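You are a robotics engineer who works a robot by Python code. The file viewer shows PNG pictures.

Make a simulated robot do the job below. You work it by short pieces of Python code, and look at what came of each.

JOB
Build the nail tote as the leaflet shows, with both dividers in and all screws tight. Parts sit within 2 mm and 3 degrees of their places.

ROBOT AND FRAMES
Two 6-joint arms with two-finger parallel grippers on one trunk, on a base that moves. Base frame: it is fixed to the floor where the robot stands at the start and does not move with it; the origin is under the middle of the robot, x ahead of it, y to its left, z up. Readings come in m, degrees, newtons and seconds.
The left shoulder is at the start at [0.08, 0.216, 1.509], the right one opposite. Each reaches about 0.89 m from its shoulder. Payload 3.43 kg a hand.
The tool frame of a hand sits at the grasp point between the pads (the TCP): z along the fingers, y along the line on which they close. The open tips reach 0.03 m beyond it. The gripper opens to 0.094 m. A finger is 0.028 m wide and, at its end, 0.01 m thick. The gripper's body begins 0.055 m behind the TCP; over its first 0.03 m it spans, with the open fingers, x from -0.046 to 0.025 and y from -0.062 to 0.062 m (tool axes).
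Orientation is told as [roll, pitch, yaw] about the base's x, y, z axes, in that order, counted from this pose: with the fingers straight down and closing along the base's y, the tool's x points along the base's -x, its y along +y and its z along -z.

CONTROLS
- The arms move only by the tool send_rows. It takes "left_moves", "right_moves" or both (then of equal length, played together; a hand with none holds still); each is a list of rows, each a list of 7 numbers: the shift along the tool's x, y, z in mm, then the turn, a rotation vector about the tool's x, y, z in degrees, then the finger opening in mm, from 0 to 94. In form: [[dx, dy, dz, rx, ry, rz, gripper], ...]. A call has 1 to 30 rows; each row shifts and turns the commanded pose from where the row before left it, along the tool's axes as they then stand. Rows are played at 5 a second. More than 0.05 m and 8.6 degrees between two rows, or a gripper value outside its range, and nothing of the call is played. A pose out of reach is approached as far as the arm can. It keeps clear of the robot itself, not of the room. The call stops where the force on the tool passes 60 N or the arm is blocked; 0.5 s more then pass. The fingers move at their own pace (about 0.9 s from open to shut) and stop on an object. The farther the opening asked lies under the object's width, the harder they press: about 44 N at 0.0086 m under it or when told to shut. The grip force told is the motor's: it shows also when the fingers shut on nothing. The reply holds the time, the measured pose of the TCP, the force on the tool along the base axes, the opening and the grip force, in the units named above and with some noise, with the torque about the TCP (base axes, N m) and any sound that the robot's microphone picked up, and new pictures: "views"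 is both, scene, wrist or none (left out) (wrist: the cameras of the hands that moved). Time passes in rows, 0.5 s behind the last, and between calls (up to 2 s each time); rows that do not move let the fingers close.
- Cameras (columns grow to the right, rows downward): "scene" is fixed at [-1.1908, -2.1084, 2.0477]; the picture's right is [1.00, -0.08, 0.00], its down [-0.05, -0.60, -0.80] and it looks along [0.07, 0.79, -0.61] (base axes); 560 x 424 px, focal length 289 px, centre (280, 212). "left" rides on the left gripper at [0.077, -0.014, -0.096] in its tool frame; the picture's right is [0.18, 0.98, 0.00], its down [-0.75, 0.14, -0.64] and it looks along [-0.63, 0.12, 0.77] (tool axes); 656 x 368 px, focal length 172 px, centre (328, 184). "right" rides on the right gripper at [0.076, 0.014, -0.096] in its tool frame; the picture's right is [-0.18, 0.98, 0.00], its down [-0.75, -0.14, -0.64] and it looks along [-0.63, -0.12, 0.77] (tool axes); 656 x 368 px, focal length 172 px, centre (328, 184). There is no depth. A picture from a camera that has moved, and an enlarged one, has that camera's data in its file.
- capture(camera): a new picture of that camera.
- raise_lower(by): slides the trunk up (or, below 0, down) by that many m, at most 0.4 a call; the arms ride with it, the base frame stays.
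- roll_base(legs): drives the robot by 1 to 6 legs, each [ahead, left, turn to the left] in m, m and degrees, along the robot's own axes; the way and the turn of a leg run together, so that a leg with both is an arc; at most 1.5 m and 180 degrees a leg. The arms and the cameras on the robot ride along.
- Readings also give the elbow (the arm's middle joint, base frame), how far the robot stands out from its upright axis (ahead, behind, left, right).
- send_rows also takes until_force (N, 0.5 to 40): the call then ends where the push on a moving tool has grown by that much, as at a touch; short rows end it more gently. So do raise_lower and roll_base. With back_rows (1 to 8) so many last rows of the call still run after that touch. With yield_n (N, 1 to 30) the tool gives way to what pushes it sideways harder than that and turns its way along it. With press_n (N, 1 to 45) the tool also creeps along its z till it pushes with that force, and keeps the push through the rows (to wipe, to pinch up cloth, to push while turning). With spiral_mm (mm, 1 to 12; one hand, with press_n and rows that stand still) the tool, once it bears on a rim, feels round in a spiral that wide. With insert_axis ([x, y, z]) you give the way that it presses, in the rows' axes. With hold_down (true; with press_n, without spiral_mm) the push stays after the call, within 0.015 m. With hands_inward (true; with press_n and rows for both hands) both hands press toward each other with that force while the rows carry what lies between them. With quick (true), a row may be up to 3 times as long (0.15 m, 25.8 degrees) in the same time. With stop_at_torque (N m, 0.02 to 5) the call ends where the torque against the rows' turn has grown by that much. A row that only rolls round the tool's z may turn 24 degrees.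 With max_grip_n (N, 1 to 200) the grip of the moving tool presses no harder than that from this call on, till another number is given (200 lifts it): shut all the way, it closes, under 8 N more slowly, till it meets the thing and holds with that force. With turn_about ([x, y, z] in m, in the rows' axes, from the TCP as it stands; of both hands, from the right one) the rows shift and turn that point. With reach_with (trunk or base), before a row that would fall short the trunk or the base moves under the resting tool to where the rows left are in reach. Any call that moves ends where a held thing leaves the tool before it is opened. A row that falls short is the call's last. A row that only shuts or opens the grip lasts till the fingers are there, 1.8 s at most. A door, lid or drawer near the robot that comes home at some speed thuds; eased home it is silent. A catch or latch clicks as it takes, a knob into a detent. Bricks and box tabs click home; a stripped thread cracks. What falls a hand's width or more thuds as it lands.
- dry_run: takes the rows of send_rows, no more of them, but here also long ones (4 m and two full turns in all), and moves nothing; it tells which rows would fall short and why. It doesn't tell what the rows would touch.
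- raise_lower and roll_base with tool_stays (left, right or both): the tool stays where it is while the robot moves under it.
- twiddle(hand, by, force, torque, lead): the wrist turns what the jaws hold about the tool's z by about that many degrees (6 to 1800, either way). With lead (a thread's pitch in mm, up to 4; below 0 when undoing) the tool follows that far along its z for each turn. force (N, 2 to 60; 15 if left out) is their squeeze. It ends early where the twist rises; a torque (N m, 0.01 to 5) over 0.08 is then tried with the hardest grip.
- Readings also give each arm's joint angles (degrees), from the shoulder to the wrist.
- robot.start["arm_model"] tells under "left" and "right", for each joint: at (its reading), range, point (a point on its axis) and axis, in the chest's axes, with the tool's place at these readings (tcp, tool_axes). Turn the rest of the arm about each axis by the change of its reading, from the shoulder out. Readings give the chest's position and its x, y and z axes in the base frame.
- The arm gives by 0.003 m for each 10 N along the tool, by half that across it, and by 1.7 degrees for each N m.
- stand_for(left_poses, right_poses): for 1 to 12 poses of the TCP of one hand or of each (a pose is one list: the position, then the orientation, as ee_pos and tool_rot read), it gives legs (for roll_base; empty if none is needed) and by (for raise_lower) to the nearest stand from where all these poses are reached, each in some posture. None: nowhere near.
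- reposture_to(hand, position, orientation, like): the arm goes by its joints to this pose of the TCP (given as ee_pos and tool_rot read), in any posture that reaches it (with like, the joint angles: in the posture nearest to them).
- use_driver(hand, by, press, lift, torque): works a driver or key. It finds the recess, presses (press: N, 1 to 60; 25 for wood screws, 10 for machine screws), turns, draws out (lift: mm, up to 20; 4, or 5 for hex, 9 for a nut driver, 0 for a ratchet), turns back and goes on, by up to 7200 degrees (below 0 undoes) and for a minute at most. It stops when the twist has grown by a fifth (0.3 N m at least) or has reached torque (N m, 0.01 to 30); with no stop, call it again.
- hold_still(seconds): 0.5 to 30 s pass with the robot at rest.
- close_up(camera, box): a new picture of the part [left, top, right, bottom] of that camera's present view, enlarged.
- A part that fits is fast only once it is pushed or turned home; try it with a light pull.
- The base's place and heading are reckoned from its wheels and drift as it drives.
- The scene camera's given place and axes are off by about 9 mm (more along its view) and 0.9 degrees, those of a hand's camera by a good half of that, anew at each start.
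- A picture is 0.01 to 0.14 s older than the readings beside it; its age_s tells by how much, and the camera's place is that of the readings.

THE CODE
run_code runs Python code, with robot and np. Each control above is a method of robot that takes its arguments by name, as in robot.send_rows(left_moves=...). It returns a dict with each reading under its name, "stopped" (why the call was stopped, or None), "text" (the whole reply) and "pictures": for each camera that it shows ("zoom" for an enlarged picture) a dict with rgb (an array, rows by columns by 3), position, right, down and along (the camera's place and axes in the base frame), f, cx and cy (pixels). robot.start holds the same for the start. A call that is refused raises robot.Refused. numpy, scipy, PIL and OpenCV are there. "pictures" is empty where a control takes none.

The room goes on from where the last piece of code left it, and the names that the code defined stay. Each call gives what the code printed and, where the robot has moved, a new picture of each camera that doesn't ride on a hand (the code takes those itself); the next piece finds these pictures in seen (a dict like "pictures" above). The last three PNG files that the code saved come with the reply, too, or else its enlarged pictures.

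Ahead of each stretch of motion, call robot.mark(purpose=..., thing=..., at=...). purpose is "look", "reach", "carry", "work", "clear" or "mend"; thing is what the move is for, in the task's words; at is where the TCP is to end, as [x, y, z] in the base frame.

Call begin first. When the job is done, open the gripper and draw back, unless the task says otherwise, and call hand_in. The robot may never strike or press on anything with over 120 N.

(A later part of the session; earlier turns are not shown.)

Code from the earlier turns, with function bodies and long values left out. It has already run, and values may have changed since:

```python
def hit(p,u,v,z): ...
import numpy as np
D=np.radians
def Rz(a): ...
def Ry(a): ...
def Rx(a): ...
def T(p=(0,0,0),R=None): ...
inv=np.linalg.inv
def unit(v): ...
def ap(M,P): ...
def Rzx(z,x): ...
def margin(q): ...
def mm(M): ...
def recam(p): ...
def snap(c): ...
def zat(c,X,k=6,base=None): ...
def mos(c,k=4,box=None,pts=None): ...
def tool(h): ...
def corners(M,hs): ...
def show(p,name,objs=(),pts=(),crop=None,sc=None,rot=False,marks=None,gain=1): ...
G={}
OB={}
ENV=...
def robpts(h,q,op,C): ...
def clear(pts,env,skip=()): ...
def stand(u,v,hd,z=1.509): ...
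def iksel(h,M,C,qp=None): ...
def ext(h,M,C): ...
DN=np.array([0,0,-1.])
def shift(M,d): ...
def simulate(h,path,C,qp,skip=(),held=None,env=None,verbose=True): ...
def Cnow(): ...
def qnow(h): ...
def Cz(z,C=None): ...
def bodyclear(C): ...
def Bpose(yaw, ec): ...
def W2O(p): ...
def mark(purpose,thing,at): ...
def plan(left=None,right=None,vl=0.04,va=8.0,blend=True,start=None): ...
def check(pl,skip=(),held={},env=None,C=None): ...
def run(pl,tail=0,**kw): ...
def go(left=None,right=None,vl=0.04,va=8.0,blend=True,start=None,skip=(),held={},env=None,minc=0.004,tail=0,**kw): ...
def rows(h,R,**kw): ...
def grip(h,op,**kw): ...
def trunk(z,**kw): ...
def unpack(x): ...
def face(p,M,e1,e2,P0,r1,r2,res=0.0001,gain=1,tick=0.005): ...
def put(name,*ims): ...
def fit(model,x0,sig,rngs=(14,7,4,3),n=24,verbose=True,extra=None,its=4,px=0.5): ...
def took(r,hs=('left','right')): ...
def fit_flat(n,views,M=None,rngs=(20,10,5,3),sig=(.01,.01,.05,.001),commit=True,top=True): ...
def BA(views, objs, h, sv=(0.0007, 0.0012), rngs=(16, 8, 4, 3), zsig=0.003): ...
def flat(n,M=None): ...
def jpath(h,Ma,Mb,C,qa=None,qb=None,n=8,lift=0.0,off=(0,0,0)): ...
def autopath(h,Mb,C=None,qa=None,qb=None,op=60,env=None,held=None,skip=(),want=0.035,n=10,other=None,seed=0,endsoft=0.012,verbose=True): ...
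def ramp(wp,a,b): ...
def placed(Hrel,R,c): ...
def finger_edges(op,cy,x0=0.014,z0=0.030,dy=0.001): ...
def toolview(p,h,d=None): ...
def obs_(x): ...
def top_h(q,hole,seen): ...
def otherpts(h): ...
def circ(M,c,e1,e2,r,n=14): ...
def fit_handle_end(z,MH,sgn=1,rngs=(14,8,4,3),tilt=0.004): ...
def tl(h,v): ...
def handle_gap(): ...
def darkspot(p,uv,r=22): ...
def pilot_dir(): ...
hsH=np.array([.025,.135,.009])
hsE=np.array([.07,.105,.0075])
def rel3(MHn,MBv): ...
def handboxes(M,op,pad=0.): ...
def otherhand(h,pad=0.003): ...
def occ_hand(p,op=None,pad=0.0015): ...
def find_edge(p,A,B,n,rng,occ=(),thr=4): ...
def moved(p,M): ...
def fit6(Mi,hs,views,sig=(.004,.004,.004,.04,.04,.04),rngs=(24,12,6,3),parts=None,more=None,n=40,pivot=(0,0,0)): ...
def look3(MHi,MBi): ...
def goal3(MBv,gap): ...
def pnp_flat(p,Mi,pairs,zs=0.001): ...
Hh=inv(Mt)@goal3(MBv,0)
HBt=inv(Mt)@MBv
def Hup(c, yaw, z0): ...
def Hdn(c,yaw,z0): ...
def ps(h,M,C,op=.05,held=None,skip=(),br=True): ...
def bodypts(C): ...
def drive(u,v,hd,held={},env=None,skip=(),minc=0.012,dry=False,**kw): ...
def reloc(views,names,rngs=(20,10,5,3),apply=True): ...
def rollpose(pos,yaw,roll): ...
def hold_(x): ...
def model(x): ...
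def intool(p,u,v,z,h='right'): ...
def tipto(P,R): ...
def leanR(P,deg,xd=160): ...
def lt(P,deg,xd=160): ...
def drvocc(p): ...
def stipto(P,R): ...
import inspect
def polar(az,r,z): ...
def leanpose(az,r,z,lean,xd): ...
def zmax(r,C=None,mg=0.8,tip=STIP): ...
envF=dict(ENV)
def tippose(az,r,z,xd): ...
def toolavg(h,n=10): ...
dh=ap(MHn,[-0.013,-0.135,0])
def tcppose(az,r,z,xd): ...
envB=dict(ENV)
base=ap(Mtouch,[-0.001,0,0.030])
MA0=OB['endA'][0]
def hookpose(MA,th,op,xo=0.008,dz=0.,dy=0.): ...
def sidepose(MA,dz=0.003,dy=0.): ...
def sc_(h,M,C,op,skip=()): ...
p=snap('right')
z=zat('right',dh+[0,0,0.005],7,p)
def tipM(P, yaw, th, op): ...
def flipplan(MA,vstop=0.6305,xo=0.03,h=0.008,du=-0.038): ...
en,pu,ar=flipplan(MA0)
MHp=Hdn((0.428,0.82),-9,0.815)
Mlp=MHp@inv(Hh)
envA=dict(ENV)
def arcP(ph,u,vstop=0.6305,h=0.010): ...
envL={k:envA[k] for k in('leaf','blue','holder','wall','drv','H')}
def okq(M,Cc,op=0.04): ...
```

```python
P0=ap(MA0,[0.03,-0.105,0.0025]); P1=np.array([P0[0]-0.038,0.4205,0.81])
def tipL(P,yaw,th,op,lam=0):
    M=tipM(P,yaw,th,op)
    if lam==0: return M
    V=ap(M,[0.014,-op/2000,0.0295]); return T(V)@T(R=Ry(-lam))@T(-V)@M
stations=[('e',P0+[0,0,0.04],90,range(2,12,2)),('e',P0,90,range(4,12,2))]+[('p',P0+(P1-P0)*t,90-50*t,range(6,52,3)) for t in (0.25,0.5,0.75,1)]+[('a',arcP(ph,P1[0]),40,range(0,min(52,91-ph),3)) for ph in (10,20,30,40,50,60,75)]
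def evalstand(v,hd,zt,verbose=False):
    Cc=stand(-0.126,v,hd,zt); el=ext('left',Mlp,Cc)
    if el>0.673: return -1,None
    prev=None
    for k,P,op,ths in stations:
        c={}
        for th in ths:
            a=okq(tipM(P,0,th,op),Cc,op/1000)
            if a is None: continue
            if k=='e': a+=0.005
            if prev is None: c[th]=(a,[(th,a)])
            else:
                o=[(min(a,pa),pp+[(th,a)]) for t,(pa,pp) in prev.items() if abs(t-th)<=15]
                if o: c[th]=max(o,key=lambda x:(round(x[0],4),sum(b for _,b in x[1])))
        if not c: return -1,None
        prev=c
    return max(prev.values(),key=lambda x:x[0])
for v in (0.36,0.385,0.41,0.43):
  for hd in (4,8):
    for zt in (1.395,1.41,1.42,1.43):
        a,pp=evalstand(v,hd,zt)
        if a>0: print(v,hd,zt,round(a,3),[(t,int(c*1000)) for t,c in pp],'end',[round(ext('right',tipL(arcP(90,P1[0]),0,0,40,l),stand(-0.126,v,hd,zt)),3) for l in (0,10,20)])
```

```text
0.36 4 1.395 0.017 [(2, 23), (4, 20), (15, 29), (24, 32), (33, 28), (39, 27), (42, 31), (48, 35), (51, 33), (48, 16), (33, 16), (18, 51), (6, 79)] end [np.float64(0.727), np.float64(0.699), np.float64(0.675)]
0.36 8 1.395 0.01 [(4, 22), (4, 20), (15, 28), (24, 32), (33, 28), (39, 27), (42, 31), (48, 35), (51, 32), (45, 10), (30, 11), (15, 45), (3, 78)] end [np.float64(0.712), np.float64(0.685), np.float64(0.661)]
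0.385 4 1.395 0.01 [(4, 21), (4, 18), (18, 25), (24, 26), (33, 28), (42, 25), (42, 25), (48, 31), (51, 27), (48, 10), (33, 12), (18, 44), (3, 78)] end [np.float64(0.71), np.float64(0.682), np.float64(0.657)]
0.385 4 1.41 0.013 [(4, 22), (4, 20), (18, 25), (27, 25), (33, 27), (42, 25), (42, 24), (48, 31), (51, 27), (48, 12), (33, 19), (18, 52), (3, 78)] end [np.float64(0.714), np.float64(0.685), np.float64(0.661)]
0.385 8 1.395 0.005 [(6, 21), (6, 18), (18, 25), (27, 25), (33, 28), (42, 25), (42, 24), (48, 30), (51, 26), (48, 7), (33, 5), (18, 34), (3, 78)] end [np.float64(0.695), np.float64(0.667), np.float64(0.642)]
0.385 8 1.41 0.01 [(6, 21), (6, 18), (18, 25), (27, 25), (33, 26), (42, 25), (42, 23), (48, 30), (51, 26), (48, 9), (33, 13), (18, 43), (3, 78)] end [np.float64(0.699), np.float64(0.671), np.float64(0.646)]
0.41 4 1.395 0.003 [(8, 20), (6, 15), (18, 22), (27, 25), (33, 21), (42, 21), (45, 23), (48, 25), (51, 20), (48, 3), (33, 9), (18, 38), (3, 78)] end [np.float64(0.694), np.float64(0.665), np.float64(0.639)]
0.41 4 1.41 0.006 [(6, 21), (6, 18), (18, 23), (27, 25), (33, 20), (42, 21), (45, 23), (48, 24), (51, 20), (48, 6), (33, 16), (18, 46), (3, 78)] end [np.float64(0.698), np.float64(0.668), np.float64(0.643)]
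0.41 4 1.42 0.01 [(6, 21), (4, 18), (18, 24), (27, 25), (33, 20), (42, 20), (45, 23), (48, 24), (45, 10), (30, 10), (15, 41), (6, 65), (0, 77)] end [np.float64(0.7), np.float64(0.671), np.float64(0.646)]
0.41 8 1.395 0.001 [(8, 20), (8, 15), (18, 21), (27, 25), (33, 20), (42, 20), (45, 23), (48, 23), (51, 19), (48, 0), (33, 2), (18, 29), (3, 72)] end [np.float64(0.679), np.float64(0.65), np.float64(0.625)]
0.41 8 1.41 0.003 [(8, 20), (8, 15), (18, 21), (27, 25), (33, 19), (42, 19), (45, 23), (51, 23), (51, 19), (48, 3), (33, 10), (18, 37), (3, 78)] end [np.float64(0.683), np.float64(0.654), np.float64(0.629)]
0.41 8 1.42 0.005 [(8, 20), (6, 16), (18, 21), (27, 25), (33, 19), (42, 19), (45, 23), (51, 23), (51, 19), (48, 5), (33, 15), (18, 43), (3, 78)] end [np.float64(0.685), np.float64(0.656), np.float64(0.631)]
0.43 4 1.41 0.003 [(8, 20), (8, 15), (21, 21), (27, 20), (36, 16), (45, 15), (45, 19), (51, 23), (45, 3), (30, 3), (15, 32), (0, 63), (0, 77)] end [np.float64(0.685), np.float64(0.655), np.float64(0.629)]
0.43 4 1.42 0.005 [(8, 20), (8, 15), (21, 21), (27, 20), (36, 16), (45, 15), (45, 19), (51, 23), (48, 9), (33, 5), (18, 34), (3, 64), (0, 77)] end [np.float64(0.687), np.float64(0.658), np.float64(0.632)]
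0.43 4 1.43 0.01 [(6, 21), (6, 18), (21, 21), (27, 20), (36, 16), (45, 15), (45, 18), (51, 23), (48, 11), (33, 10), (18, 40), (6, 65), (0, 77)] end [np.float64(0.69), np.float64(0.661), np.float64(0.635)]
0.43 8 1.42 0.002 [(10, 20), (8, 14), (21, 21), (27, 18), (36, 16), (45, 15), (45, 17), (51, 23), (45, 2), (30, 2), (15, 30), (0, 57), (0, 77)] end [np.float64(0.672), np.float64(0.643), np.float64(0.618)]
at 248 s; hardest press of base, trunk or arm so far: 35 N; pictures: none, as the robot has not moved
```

```python
C=Cnow(); C3=stand(-0.126,0.36,4,1.40)
Mh2=tipM(P0+[0,-0.004,0.17],2.2,2,90); Mpre=C@inv(C3)@Mh2; print(np.round(Mpre[:3,3],3))
ML=tool('left')
wr=[(shift(tool('right'),[0.03,-0.05,0.004]),50),(Mpre,90)]
pl=plan(right=wr); S=check(pl,env=envB)
Cm=Cz(1.40,C); qq=S['right']['q']; print(clear(robpts('right',qq,0.09,Cm),envB))
for t in np.linspace(0,1,6):
    Ci=stand(C[0,3]+(C3[0,3]-C[0,3])*t,C[1,3]+(C3[1,3]-C[1,3])*t,4*t,1.40); ql=iksel('left',ML,Ci,qnow('left'))
    print(clear(robpts('right',qq,0.09,Ci),envB),np.round(ql),clear(robpts('left',ql,0.05,Ci),ENV),bodyclear(Ci))
```

```text
[0.493 0.53  1.058]
right 9 rows; margin 0.8 (3, array([ -28.,   49.,   67.,    1., -114.,    2.])) max step 4 ext 0.634 clear (0.0293, ('fing', 'H'), 0) end q [ -12.   39.   70.    2. -109.   15.]
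   arms apart (0.1984, ('cam', 'fing'), 0)
(0.0382, ('fore', 'leaf'))
(0.0384, ('fore', 'leaf')) [ 14.  -2.  63. 134. -50.  39.] (0.0081, ('wrist', 'b2')) (0.0518, ('cable', 'b1'))
(0.0366, ('fore', 'leaf')) [ 22.   1.  60. 126. -56.  46.] (0.0081, ('wrist', 'b2')) (0.0465, ('cable', 'b1'))
(0.0351, ('fore', 'leaf')) [ 30.   5.  55. 120. -63.  49.] (0.0081, ('wrist', 'b2')) (0.0412, ('cable', 'b1'))
(0.0338, ('fore', 'leaf')) [ 36.  11.  48. 116. -69.  51.] (0.0081, ('wrist', 'b2')) (0.036, ('cable', 'b1'))
(0.0356, ('fore', 'leaf')) [ 41.  19.  35. 113. -75.  49.] (0.0081, ('wrist', 'b2')) (0.0308, ('cable', 'b1'))
Traceback (most recent call last):
  File "code126", line 9, in <module>
    print(clear(robpts('right',qq,0.09,Ci),envB),np.round(ql),clear(robpts('left',ql,0.05,Ci),ENV),bodyclear(Ci))
                                                 ~~~~~~~~^^^^
TypeError: loop of ufunc does not support argument 0 of type NoneType which has no callable rint method
at 248 s; hardest press of base, trunk or arm so far: 35 N; pictures: none, as the robot has not moved
```

```python
MHp=Hdn((0.428,0.82),-10.5,0.815); Mlp=MHp@inv(Hh); Mlu=shift(Mlp,[0,0,0.005])
pl=plan(left=[shift(ML,[0,0,0.005]),Mlu],right=wr); S=check(pl,env=envB,skip=['H','B'])
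ok=S['left']['margin']>0.5
for t in np.linspace(0,1,4):
    Ci=stand(C[0,3]+(C3[0,3]-C[0,3])*t,C[1,3]+(C3[1,3]-C[1,3])*t,4*t,1.40); ql=iksel('left',Mlu,Ci,qnow('left'))
    print(np.round(ql),clear(robpts('left',ql,0.05,Ci),ENV),ext('left',Mlu,Ci))
if ok:
    mark('reach','second end panel',tipM(P0,2.2,4,90)); run(pl)
    trunk(1.40,tool_stays='left')
    drive(-0.126,0.36,4,dry=True)
```

```text
left 9 rows; margin 5.2 (8, array([  6.,   2.,  49., 159., -50.,  16.])) max step 3 ext 0.658 clear (0.0106, ('wrist', 'b2'), 0) end q [  6.   2.  49. 159. -50.  16.]
right 9 rows; margin 0.8 (3, array([ -28.,   49.,   67.,    1., -114.,    2.])) max step 4 ext 0.634 clear (0.0821, ('fore', 'leaf'), 8) end q [ -12.   39.   70.    2. -109.   15.]
   arms apart (0.1976, ('cam', 'fing'), 0)
[  6.  -5.  68. 154. -39.  23.] (0.0173, ('wrist', 'b2')) 0.6068482996139121
[ 21.  -2.  64. 134. -48.  40.] (0.0173, ('wrist', 'b2')) 0.6160126436344276
[ 33.   6.  56. 123. -58.  48.] (0.0173, ('wrist', 'b2')) 0.6362864424631889
[ 42.  18.  38. 117. -69.  48.] (0.0173, ('wrist', 'b2')) 0.6667005794534091
t 250.6 stopped: None | chest z 1.4487
   left tcp [407.3 822.6 886.5] F [-0.4  1.2 -3.7] Tq [-0.14  0.12  0.01] w 49.4 g 43.9 q [  5.   3.  48. 160. -50.  16.]
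   right tcp [ 494.7  530.2 1056.5] F [0.1 0.1 0.6] Tq [ 0.01 -0.02  0.01] w 90.1 g 0.0 q [ -12.   40.   70.    2. -109.   14.]
t 251.9 stopped: None | chest z 1.3993
   left tcp [406.8 822.3 886.5] F [ 0.2  0.9 -3.9] Tq [-0.12  0.08 -0.02] w 49.4 g 44.0 q [  5.  -5.  68. 154. -39.  23.]
   right tcp [ 494.1  529.9 1009.3] F [-0.  -0.5  0.3] Tq [ 0.01  0.01 -0.02] w 90.1 g 0.0 q [ -12.   40.   70.    2. -109.   14.]
drive leg [ 0.008 -0.258] 3.9 chord [ 0.017 -0.258] worst (-0.0449, ('wrist', 'leaf'), 'left', np.float64(0.92))
at 252 s; hardest press of base, trunk or arm so far: 35 N; pictures: scene
```

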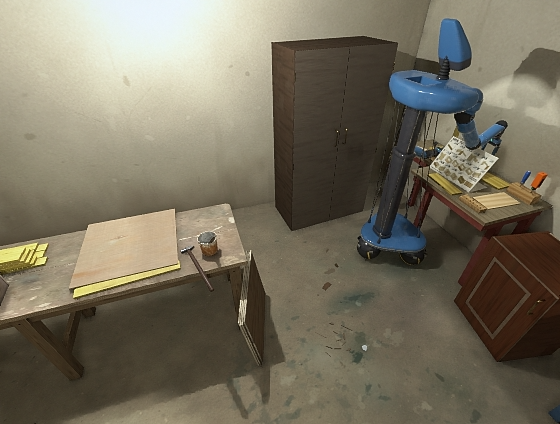

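```python
drive(-0.126,0.36,4,minc=-1,tool_stays='left')
pm=mos('right',3); pm['occ']=occ_hand(pm)
show(pm,'a.png',objs=['endA','holder','side2','bottom'])
s=snap('scene'); zs=zat('scene',(0.35,0.33,1.05),5,s); show(zs,'b.png')
```

```text
drive leg [ 0.008 -0.258] 3.9 chord [ 0.017 -0.258] worst (-0.0449, ('wrist', 'leaf'), 'left', np.float64(0.92))
t 257.6 stopped: None | chest z 1.3979
   left tcp [405.9 824.9 886.2] F [ 1.1  0.8 -3.5] Tq [-0.14  0.07  0.  ] w 49.4 g 43.5 q [ 42.  17.  39. 118. -68.  48.]
   right tcp [ 515.8  319.6 1008.1] F [ 0.3 -0.2  0.1] Tq [-0.01 -0.04  0.  ] w 90.1 g 0.1 q [ -12.   40.   70.    2. -109.   14.]
   base now [-126.    362.34 1397.9    -0.03    0.03    4.08]
at 258 s; hardest press of base, trunk or arm so far: 35 N; pictures: scene, a.png, b.png
```

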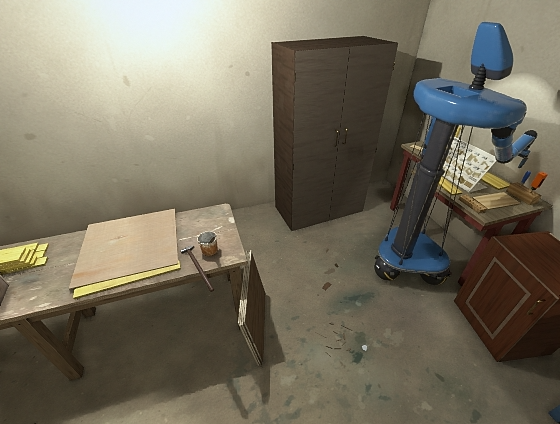

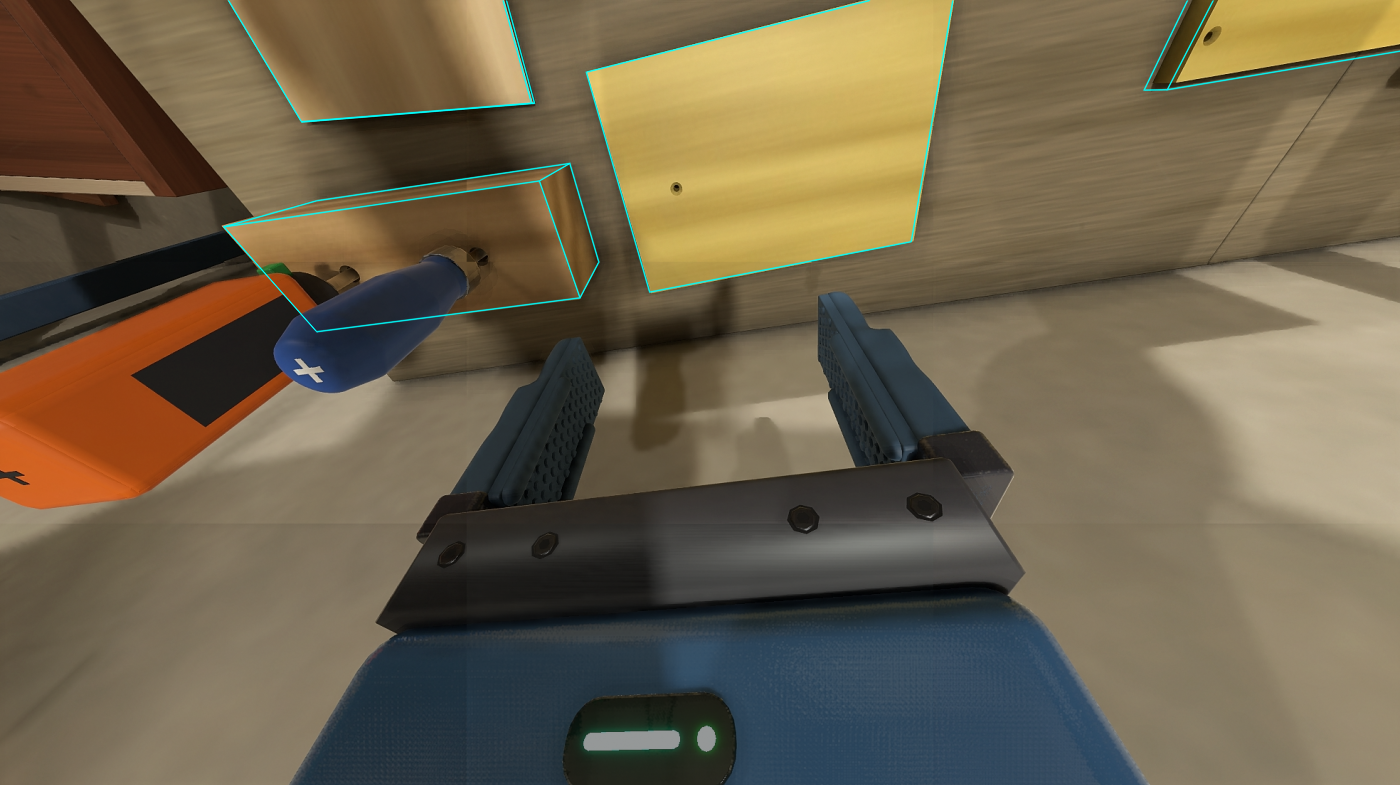

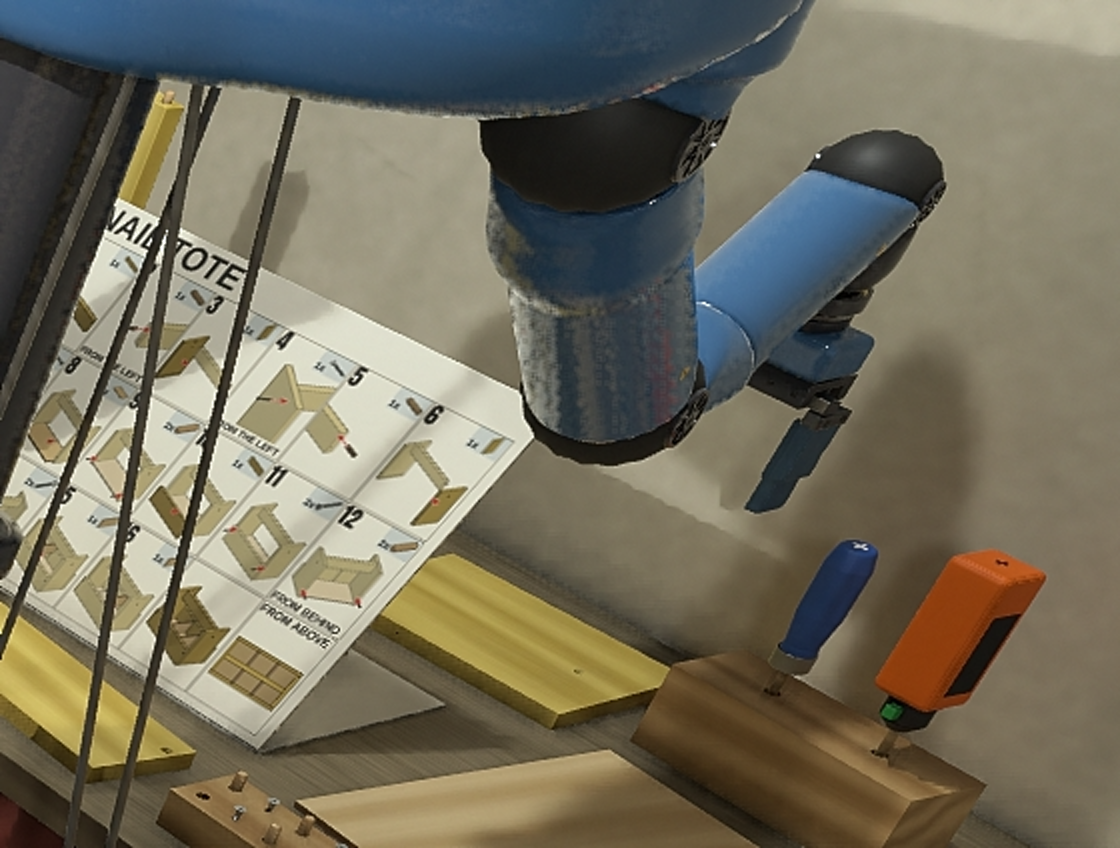

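```python
reloc([pm],['endA','holder','bottom'],apply=True)
recam(pm) if False else None
pm=mos('right',3); pm['occ']=occ_hand(pm)
MA0=fit_flat('endA',[pm],commit=True); print(MA0 if MA0 is None else np.round(OB['endA'][0],4)); MA0=OB['endA'][0]
cs=ap(OB['side2'][0],[0.045,-0.15,0.0075]); z=zat('right',cs,6); show(z,'a.png',objs=['side2'])
p=snap('left'); show(p,'b.png',objs=['side2','endA'])
```

```text
fit n 238 median px 0.29 inliers 0.85
reloc [ 2.14 -0.04 -0.13] sd [0.73 0.75 0.09]
fit n 89 median px 0.26 inliers 0.83
endA [485.4  380.12 808.81   0.     0.     2.26] moved [1.82 0.15 0.07 1.11] sd [0.04 0.04 0.04 0.1 ]
[[ 0.9992 -0.0394  0.      0.4854]
 [ 0.0394  0.9992  0.      0.3801]
 [ 0.      0.      1.      0.8088]
 [ 0.      0.      0.      1.    ]]
at 258 s; hardest press of base, trunk or arm so far: 35 N; pictures: a.png, b.png
```

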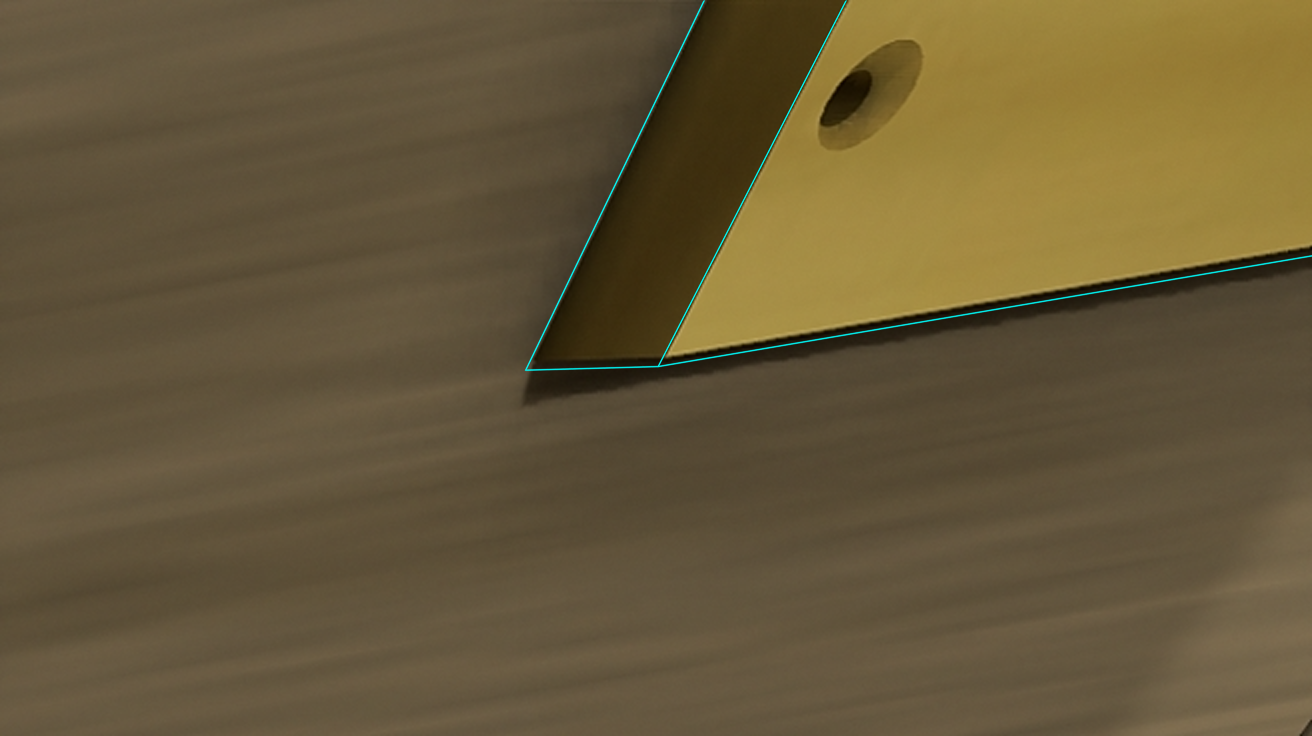

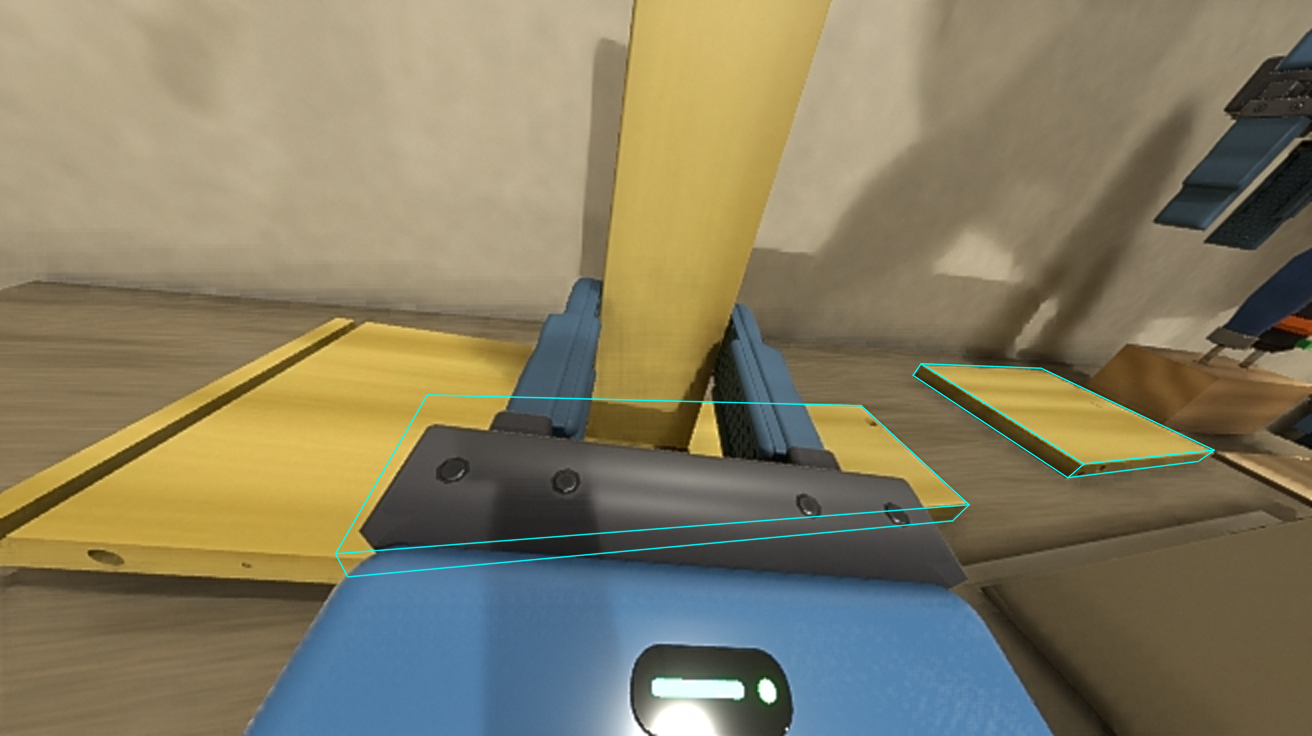

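```python
zs2=zat('scene',(0.36,0.32,0.8),8); show(zs2,'b.png',pts=[(0.36,0.318,0.8),(0.372,0.318,0.8)]); print('foot corner',hit(zs,443/2,706/2,0.802))
P0=ap(MA0,[0.03,-0.105,0.0025]); ML=tool('left')
wr=[(tipM(P0+[0,-0.004,0.04],2.26,2,90),90),(tipM(P0+[0,-0.003,0],2.26,4.5,90),90)]
mark('reach','second end panel',wr[-1][0])
go(right=wr,left=[shift(ML,[0,0,-0.0055])],env=envA,skip=['H','B','side2',('fing','b1')],vl=0.035)
p=snap('right'); z=zat('right',P0,5,p); show(z,'a.png',objs=['endA'])
```

```text
foot corner [0.3698 0.3252 0.802 ]
left 6 rows; margin 33.7 (5, array([ 42.,  19.,  36., 118., -69.,  46.])) max step 1 ext 0.670 clear (0.0091, ('wrist', 'b2'), 5) end q [ 42.  19.  36. 118. -69.  46.]
right 6 rows; margin 8.3 (0, array([ -12.,   39.,   68.,    2., -107.,   14.])) max step 8 ext 0.666 clear (0.0111, ('fing', 'holder'), 5) end q [-11.  40.  39.   5. -78.  12.]
   arms apart (0.3105, ('upper', 'upper'), 0)
t 259.4 stopped: None | chest z 1.3993
   left tcp [408.6 823.5 884. ] F [-0.7  0.2  3.3] Tq [-0.3   0.09  0.04] w 49.4 g 43.8 q [ 42.  19.  36. 119. -69.  46.]
   right tcp [515.7 315.2 845. ] F [-0.  -0.2  0.1] Tq [-0.02  0.   -0.01] w 90.1 g 0.1 q [-11.  40.  38.   4. -78.  12.]
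at 259 s; hardest press of base, trunk or arm so far: 35 N; pictures: scene, b.png, a.png
```

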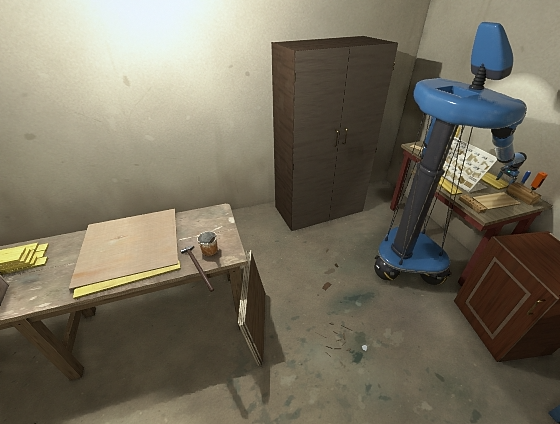

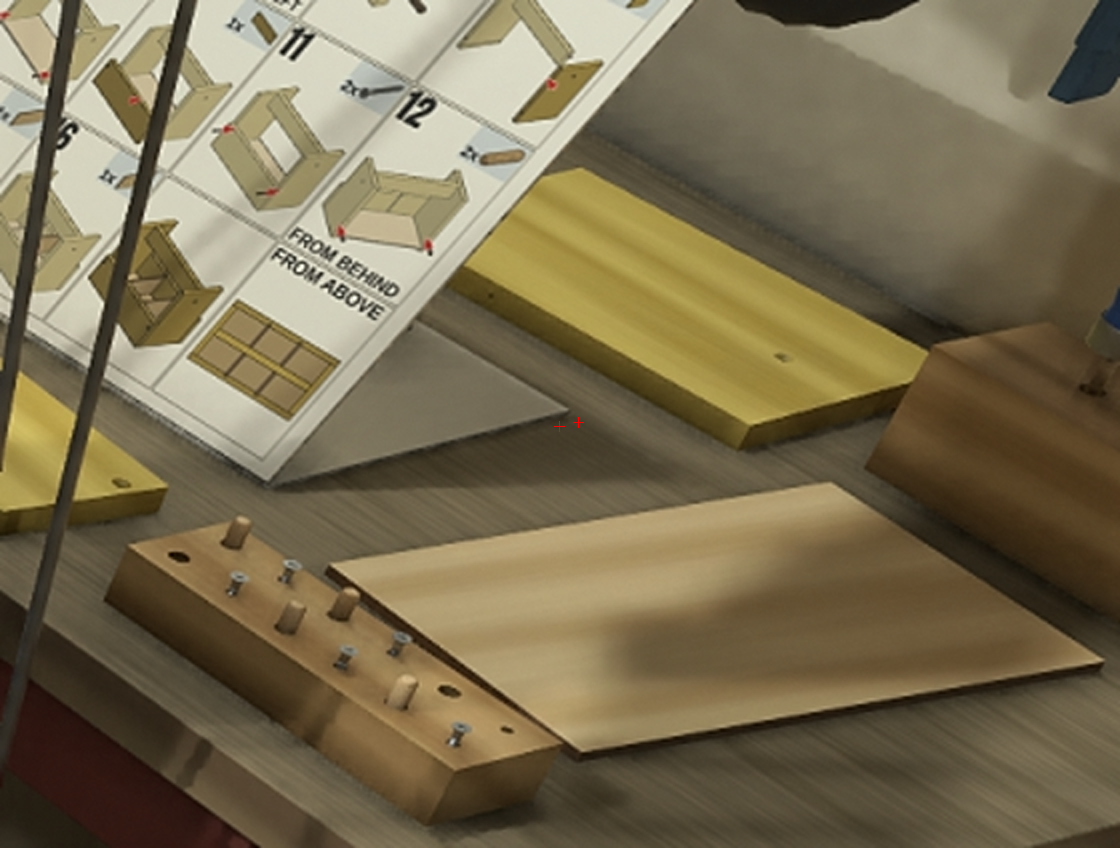

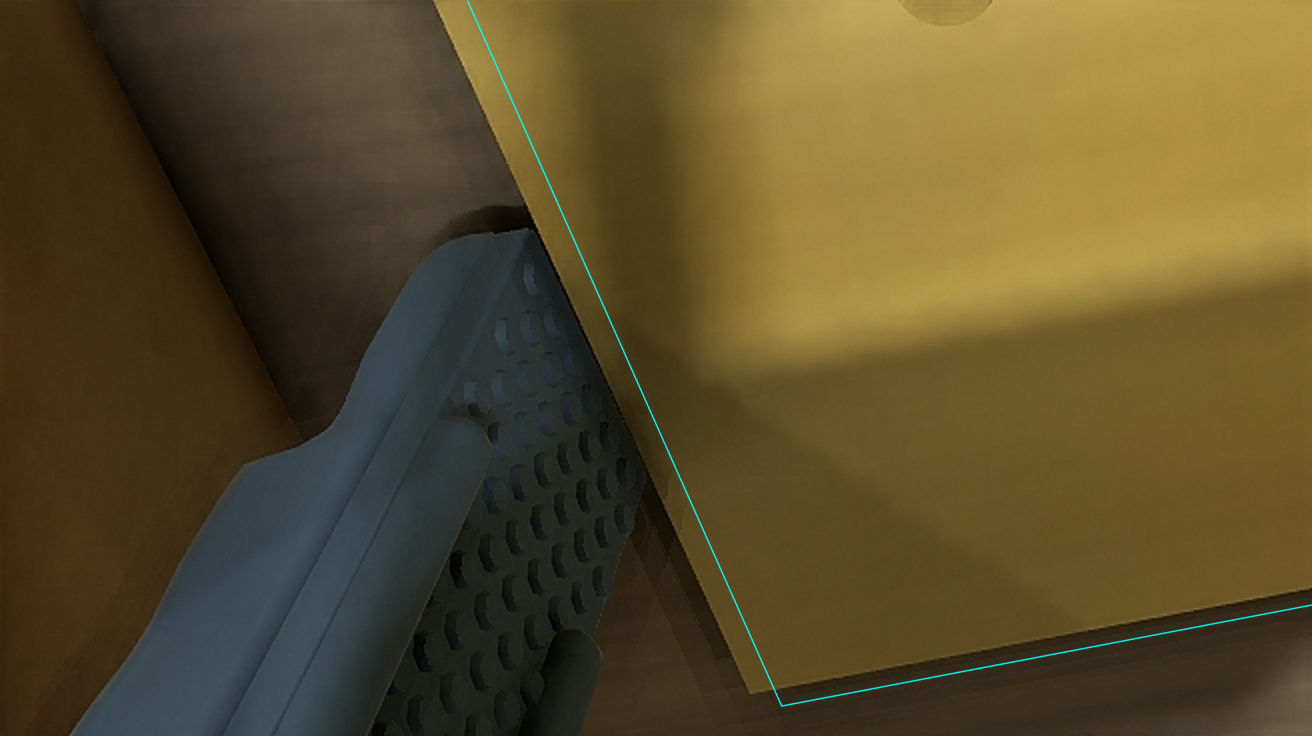

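```python
pm=mos('right',3); pm['occ']=occ_hand(pm); Mt=tool('right')
MAv=fit6(MA0,hsE,[pm],sig=(.003,.003,.003,.003,.003,.02),rngs=(16,8,4,3))
print('tip corners in A',np.round(ap(inv(MAv)@Mt,[[0.014,-0.045,0.0295],[-0.014,-0.045,0.0295],[0,0.045,0.0295]])*1000,1))
show(pm,'a.png',objs=[(MAv,hsE),'side2'])
```

```text
fit n 144 median px 0.16 inliers 1.00
  delta [-1.15 -2.07  0.2  -0.06 -0.45 -0.19] sd [0.03 0.03 0.03 0.02 0.03 0.02]
tip corners in A [[  15.4 -106.4    2.7]
 [  43.4 -106.3    2.5]
 [  29.   -16.7    9.9]]
at 259 s; hardest press of base, trunk or arm so far: 35 N; pictures: a.png
```

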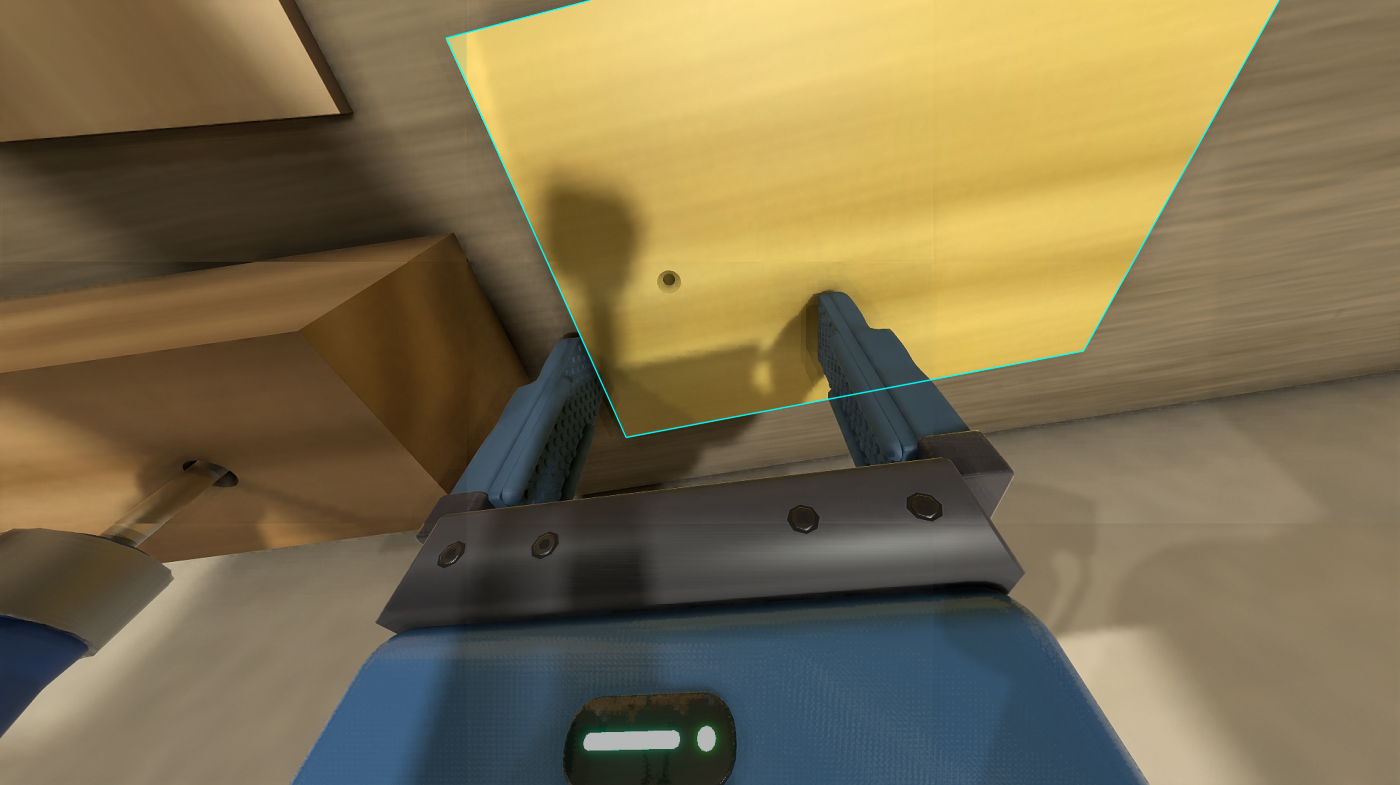

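```python
Mt=tool('right'); Pc=ap(Mt,[0,-0.045,0.0295]); print(Pc)
vend=0.6305-0.21+(Pc[1]-ap(MAv,[0.0294,-0.1064,0.0026])[1])
P1=np.array([Pc[0]-0.032,0.4205-0.007,Pc[2]])
N=14; w=np.r_[0.5,np.ones(N-2),0.5]; ts=np.cumsum(w)/w.sum()
path=[]
for t in ts:
    th=np.interp(t,[0,.25,.5,.75,1],[4.5,15,24,33,40]); op=90-50*min(1,t/0.85)
    path.append((tipM(Pc+(P1-Pc)*t,2.26-2.76*t,th,op),op))
ops=[o for _,o in path]; path=[(M,ops[min(i+1,N-1)]) for i,(M,o) in enumerate(path)]
pl=({'right':Mt},{'right':path}); S=check(pl,env=envA,skip=[('fing','b1')])
if S['right']['clear'][0]>0.008:
    mark('work','second end panel',path[-1][0]); run(pl)
    pm=mos('right',3); pm['occ']=occ_hand(pm); Mt=tool('right')
    MAi=T(MAv[:3,3]+(P1-Pc)+[0.003,0,0],Rz(-0.5)); show(pm,'a.png',objs=[(MAi,hsE),'side2'])
    show(snap('left'),'b.png',objs=[(MAi,hsE),'side2'])
```

```text
[0.5175 0.2728 0.812 ]
right 14 rows; margin 36.5 (2, array([-10.,  38.,  43.,  13., -79.,  10.])) max step 3 ext 0.665 clear (0.0165, ('fing', 'holder'), 0) end q [-10.  34.  42.  42. -70.   1.]
   arms apart (0.3114, ('upper', 'upper'), 0)
t 262.7 stopped: None | chest z 1.3993
   right tcp [486.8 409.  846.7] F [-0.  -0.2  0.4] Tq [-0.01  0.    0.  ] w 39.8 g 0.1 q [-10.  34.  41.  41. -70.   1.]
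at 263 s; hardest press of base, trunk or arm so far: 35 N; pictures: scene, a.png, b.png
```

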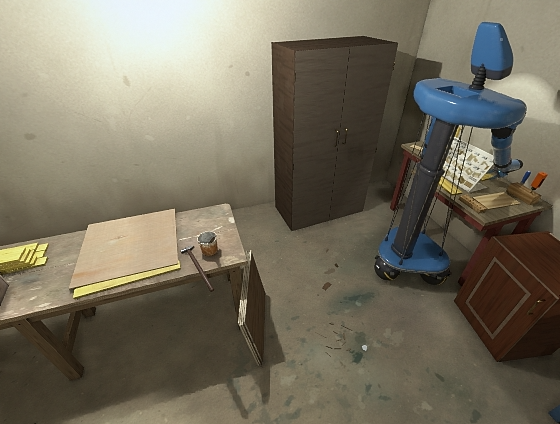

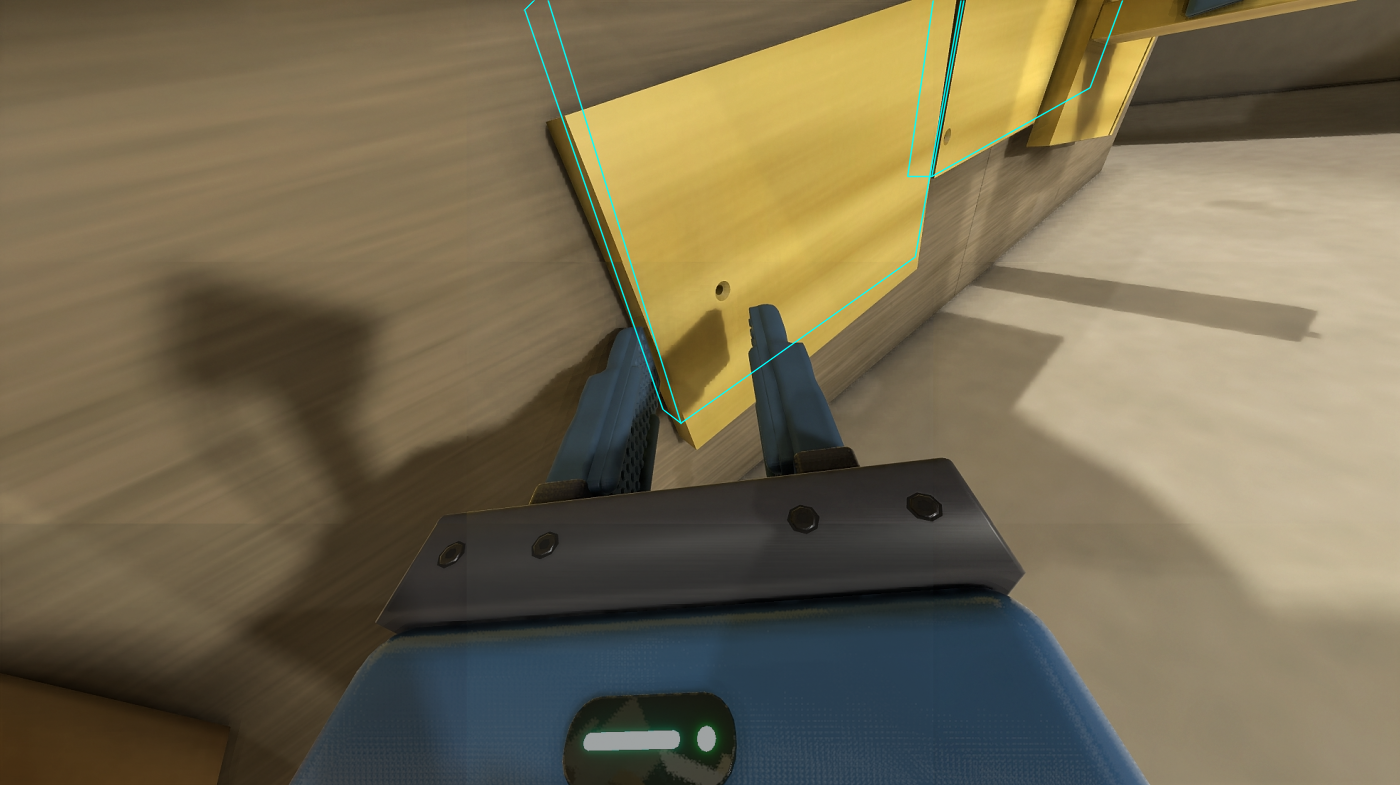

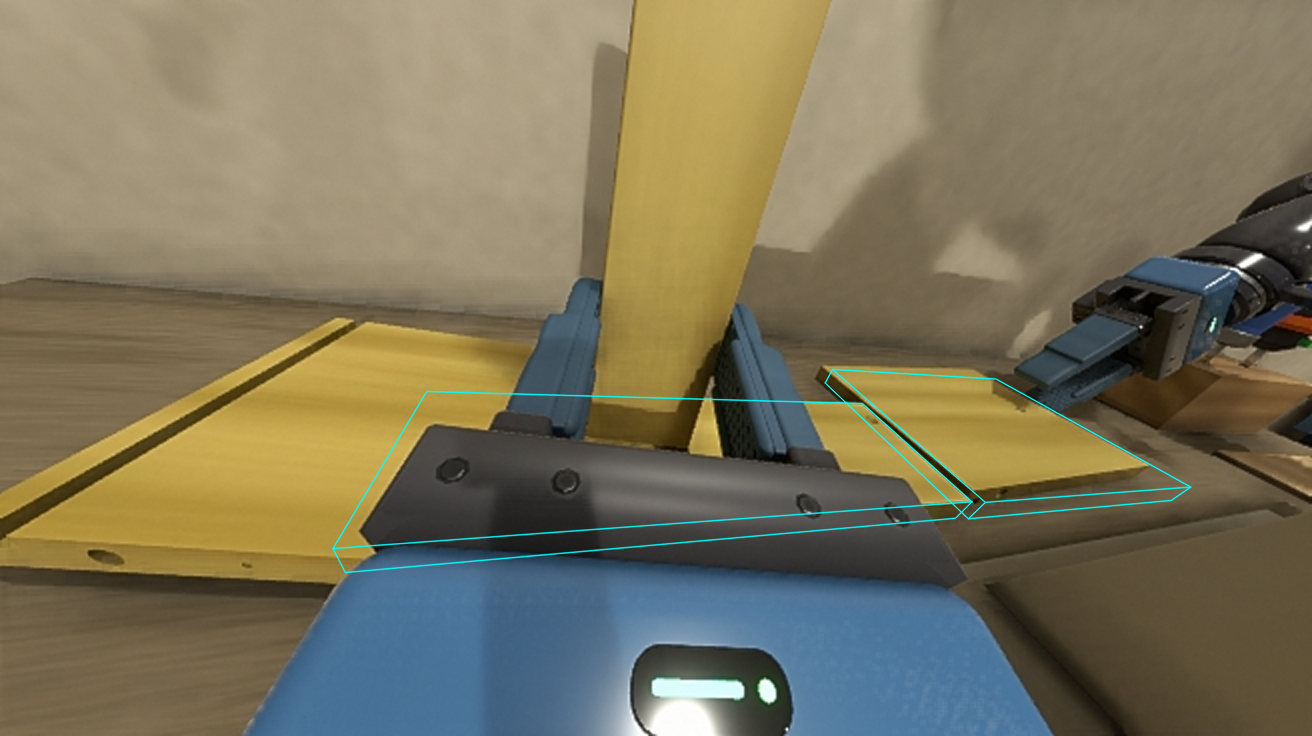

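```python
k=1968/1400
Q=[hit(pm,u*k,v*k,0.815) for u,v in ((565,116),(697,449),(917,268))]; print(np.round(Q,4))
ex_=unit(Q[1]-Q[0]); yaw=np.degrees(np.arctan2(ex_[1],ex_[0])); MAi=T((Q[0]+Q[2])/2-[0,0,0.0075],Rz(yaw))
MAv=fit6(MAi,hsE,[pm],sig=(.003,.003,.002,.003,.003,.03),rngs=(10,6,4,3))
print(mm(MAv)); print('tip corners in A',np.round(ap(inv(MAv)@Mt,[[0.014,-0.02,0.0295],[-0.014,-0.02,0.0295],[0,0.02,0.0295]])*1000,1))
print(np.round(corners(MAv,hsE)[1::2],4))
show(pm,'a.png',objs=[(MAv,hsE),'side2'])
```

```text
[[0.4069 0.4094 0.815 ]
 [0.5481 0.4179 0.815 ]
 [0.5382 0.6324 0.815 ]]
fit n 302 median px 0.10 inliers 0.99
  delta [-1.6  -3.06  1.74  0.24 -0.52 -0.35] sd [0.01 0.04 0.05 0.02 0.03 0.01]
[471.1  517.75 809.24   0.26  -0.51   3.09]
tip corners in A [[  -3.9 -104.9    2.5]
 [  24.  -106.7    2.3]
 [  12.2  -75.1   27.9]]
[[0.4068 0.4091 0.8157]
 [0.3955 0.6188 0.8165]
 [0.5466 0.4166 0.8169]
 [0.5353 0.6263 0.8178]]
at 263 s; hardest press of base, trunk or arm so far: 35 N; pictures: a.png
```

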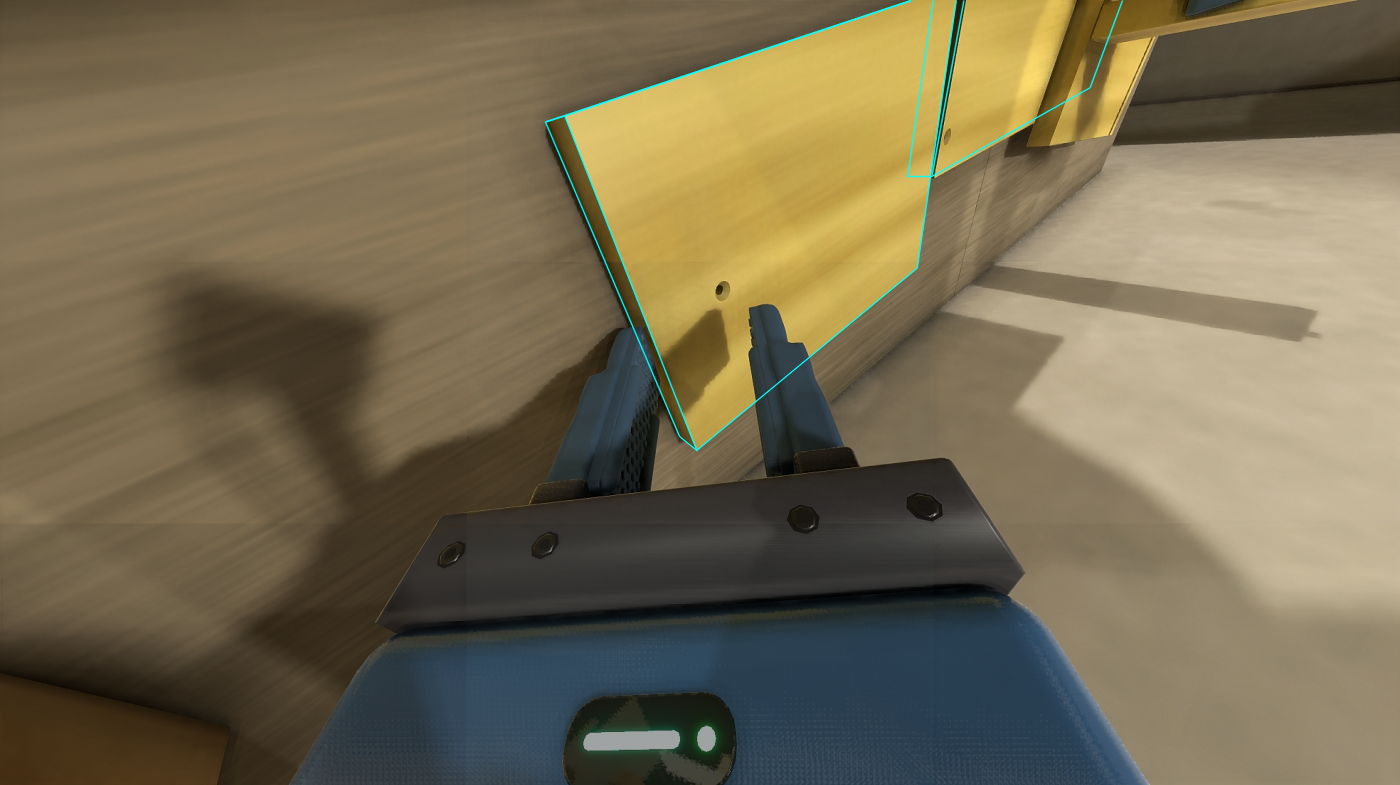

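```python
def wrow(h,dmm,op,M=None):
    M=tool(h) if M is None else M; return list(M[:3,:3].T@np.array(dmm,float))+[0,0,0,op]
rows('left',[wrow('left',[0,0,-1.3],0)])
rows('right',[wrow('right',[0,2.5,0],40)]*5,until_force=6)
```

```text
t 263.3 stopped: None | chest z 1.3992
   left tcp [409.2 824.2 883.3] F [0.8 0.1 5.4] Tq [-0.39  0.05  0.04] w 49.4 g 43.3 q [ 42.  19.  35. 119. -69.  46.]
t 264.9 stopped: stopped in row 5 (right hand): the force on the tool changed by as much as was asked; the commanded pose now lies on the row's line, as far along as the tool got | chest z 1.3987
   right tcp [486.6 417.3 846.5] F [-0.7 -0.1  0. ] Tq [-0.01 -0.02 -0.04] w 39.5 g 0.0 q [-10.  35.  40.  42. -69.   2.]
   > stopped in row 5 (right hand): the force on the tool changed by as much as was asked; the commanded pose now lies on the row's line, as far along as the tool got
at 265 s; hardest press of base, trunk or arm so far: 35 N; pictures: scene
```

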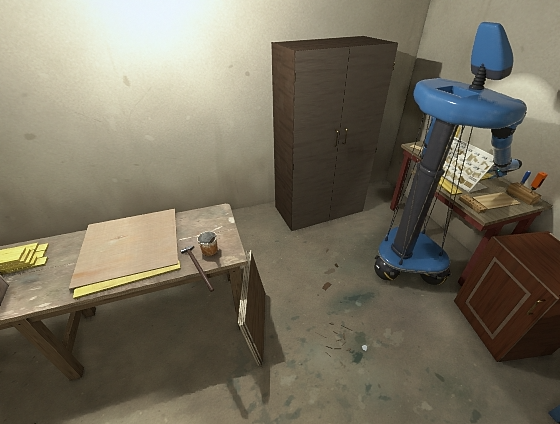

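```python
rows('left',[wrow('left',[0,0,-1.5],0)]*2)
Mt=tool('right'); ax=[float(a) for a in Mt[:3,:3].T@np.array([0,1.,0])]; print(ax)
try:
    rows('right',[[0,0,0,0,0,0,40]]*3+[wrow('right',[-3.25,0,0],40,Mt)]*4+[[0,0,0,0,0,0,40]]*2,press_n=8,insert_axis=ax)
except robot.Refused as e: print('refused',e)
took(G['last'],['left'])
pm=mos('right',3); pm['occ']=occ_hand(pm); Mt=tool('right')
MAi=T((0.4655,0.5255,0.8085),Rz(0)); MAv=fit6(MAi,hsE,[pm],sig=(.004,.003,.002,.003,.003,.03),rngs=(20,10,6,3))
print(mm(MAv)); print('tip corners in A',np.round(ap(inv(MAv)@Mt,[[0.014,-0.02,0.0295],[-0.014,-0.02,0.0295],[0,0.02,0.0295]])*1000,1))
show(pm,'a.png',objs=[(MAv,hsE),'side2'])
```

```text
t 265.5 stopped: None | chest z 1.3986
   left tcp [409.1 825.9 884.1] F [-0.1  1.6 10.4] Tq [-0.35  0.25 -0.08] w 49.4 g 43.4 q [ 42.  19.  34. 119. -69.  46.]
[0.01003276657495453, 0.7672821776249901, 0.6412311622916546]
t 267.5 stopped: None | chest z 1.3988
   right tcp [477.  420.2 848.5] F [ 2.5 -6.3  1.2] Tq [-0.25 -0.09  0.11] w 40.1 g 2.7 q [-11.  32.  46.  40. -70.   4.]
t 267.5 stopped: None | chest z 1.3988
   left tcp [409.5 825.6 884. ] F [-0.6  3.7  7.3] Tq [-0.17  0.13 -0.05] w 49.4 g 43.9 q [ 42.  20.  34. 119. -70.  45.]
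fit n 230 median px 0.16 inliers 0.99
  delta [ 1.82  2.66  1.53  0.19 -0.52 -0.11] sd [0.01 0.04 0.06 0.02 0.05 0.01]
[467.32 528.16 810.03   0.19  -0.52  -0.11]
tip corners in A [[  -4.  -104.6    3.3]
 [  24.  -104.8    3.2]
 [  10.4  -73.7   28.5]]
at 268 s; hardest press of base, trunk or arm so far: 35 N; pictures: scene, a.png
```

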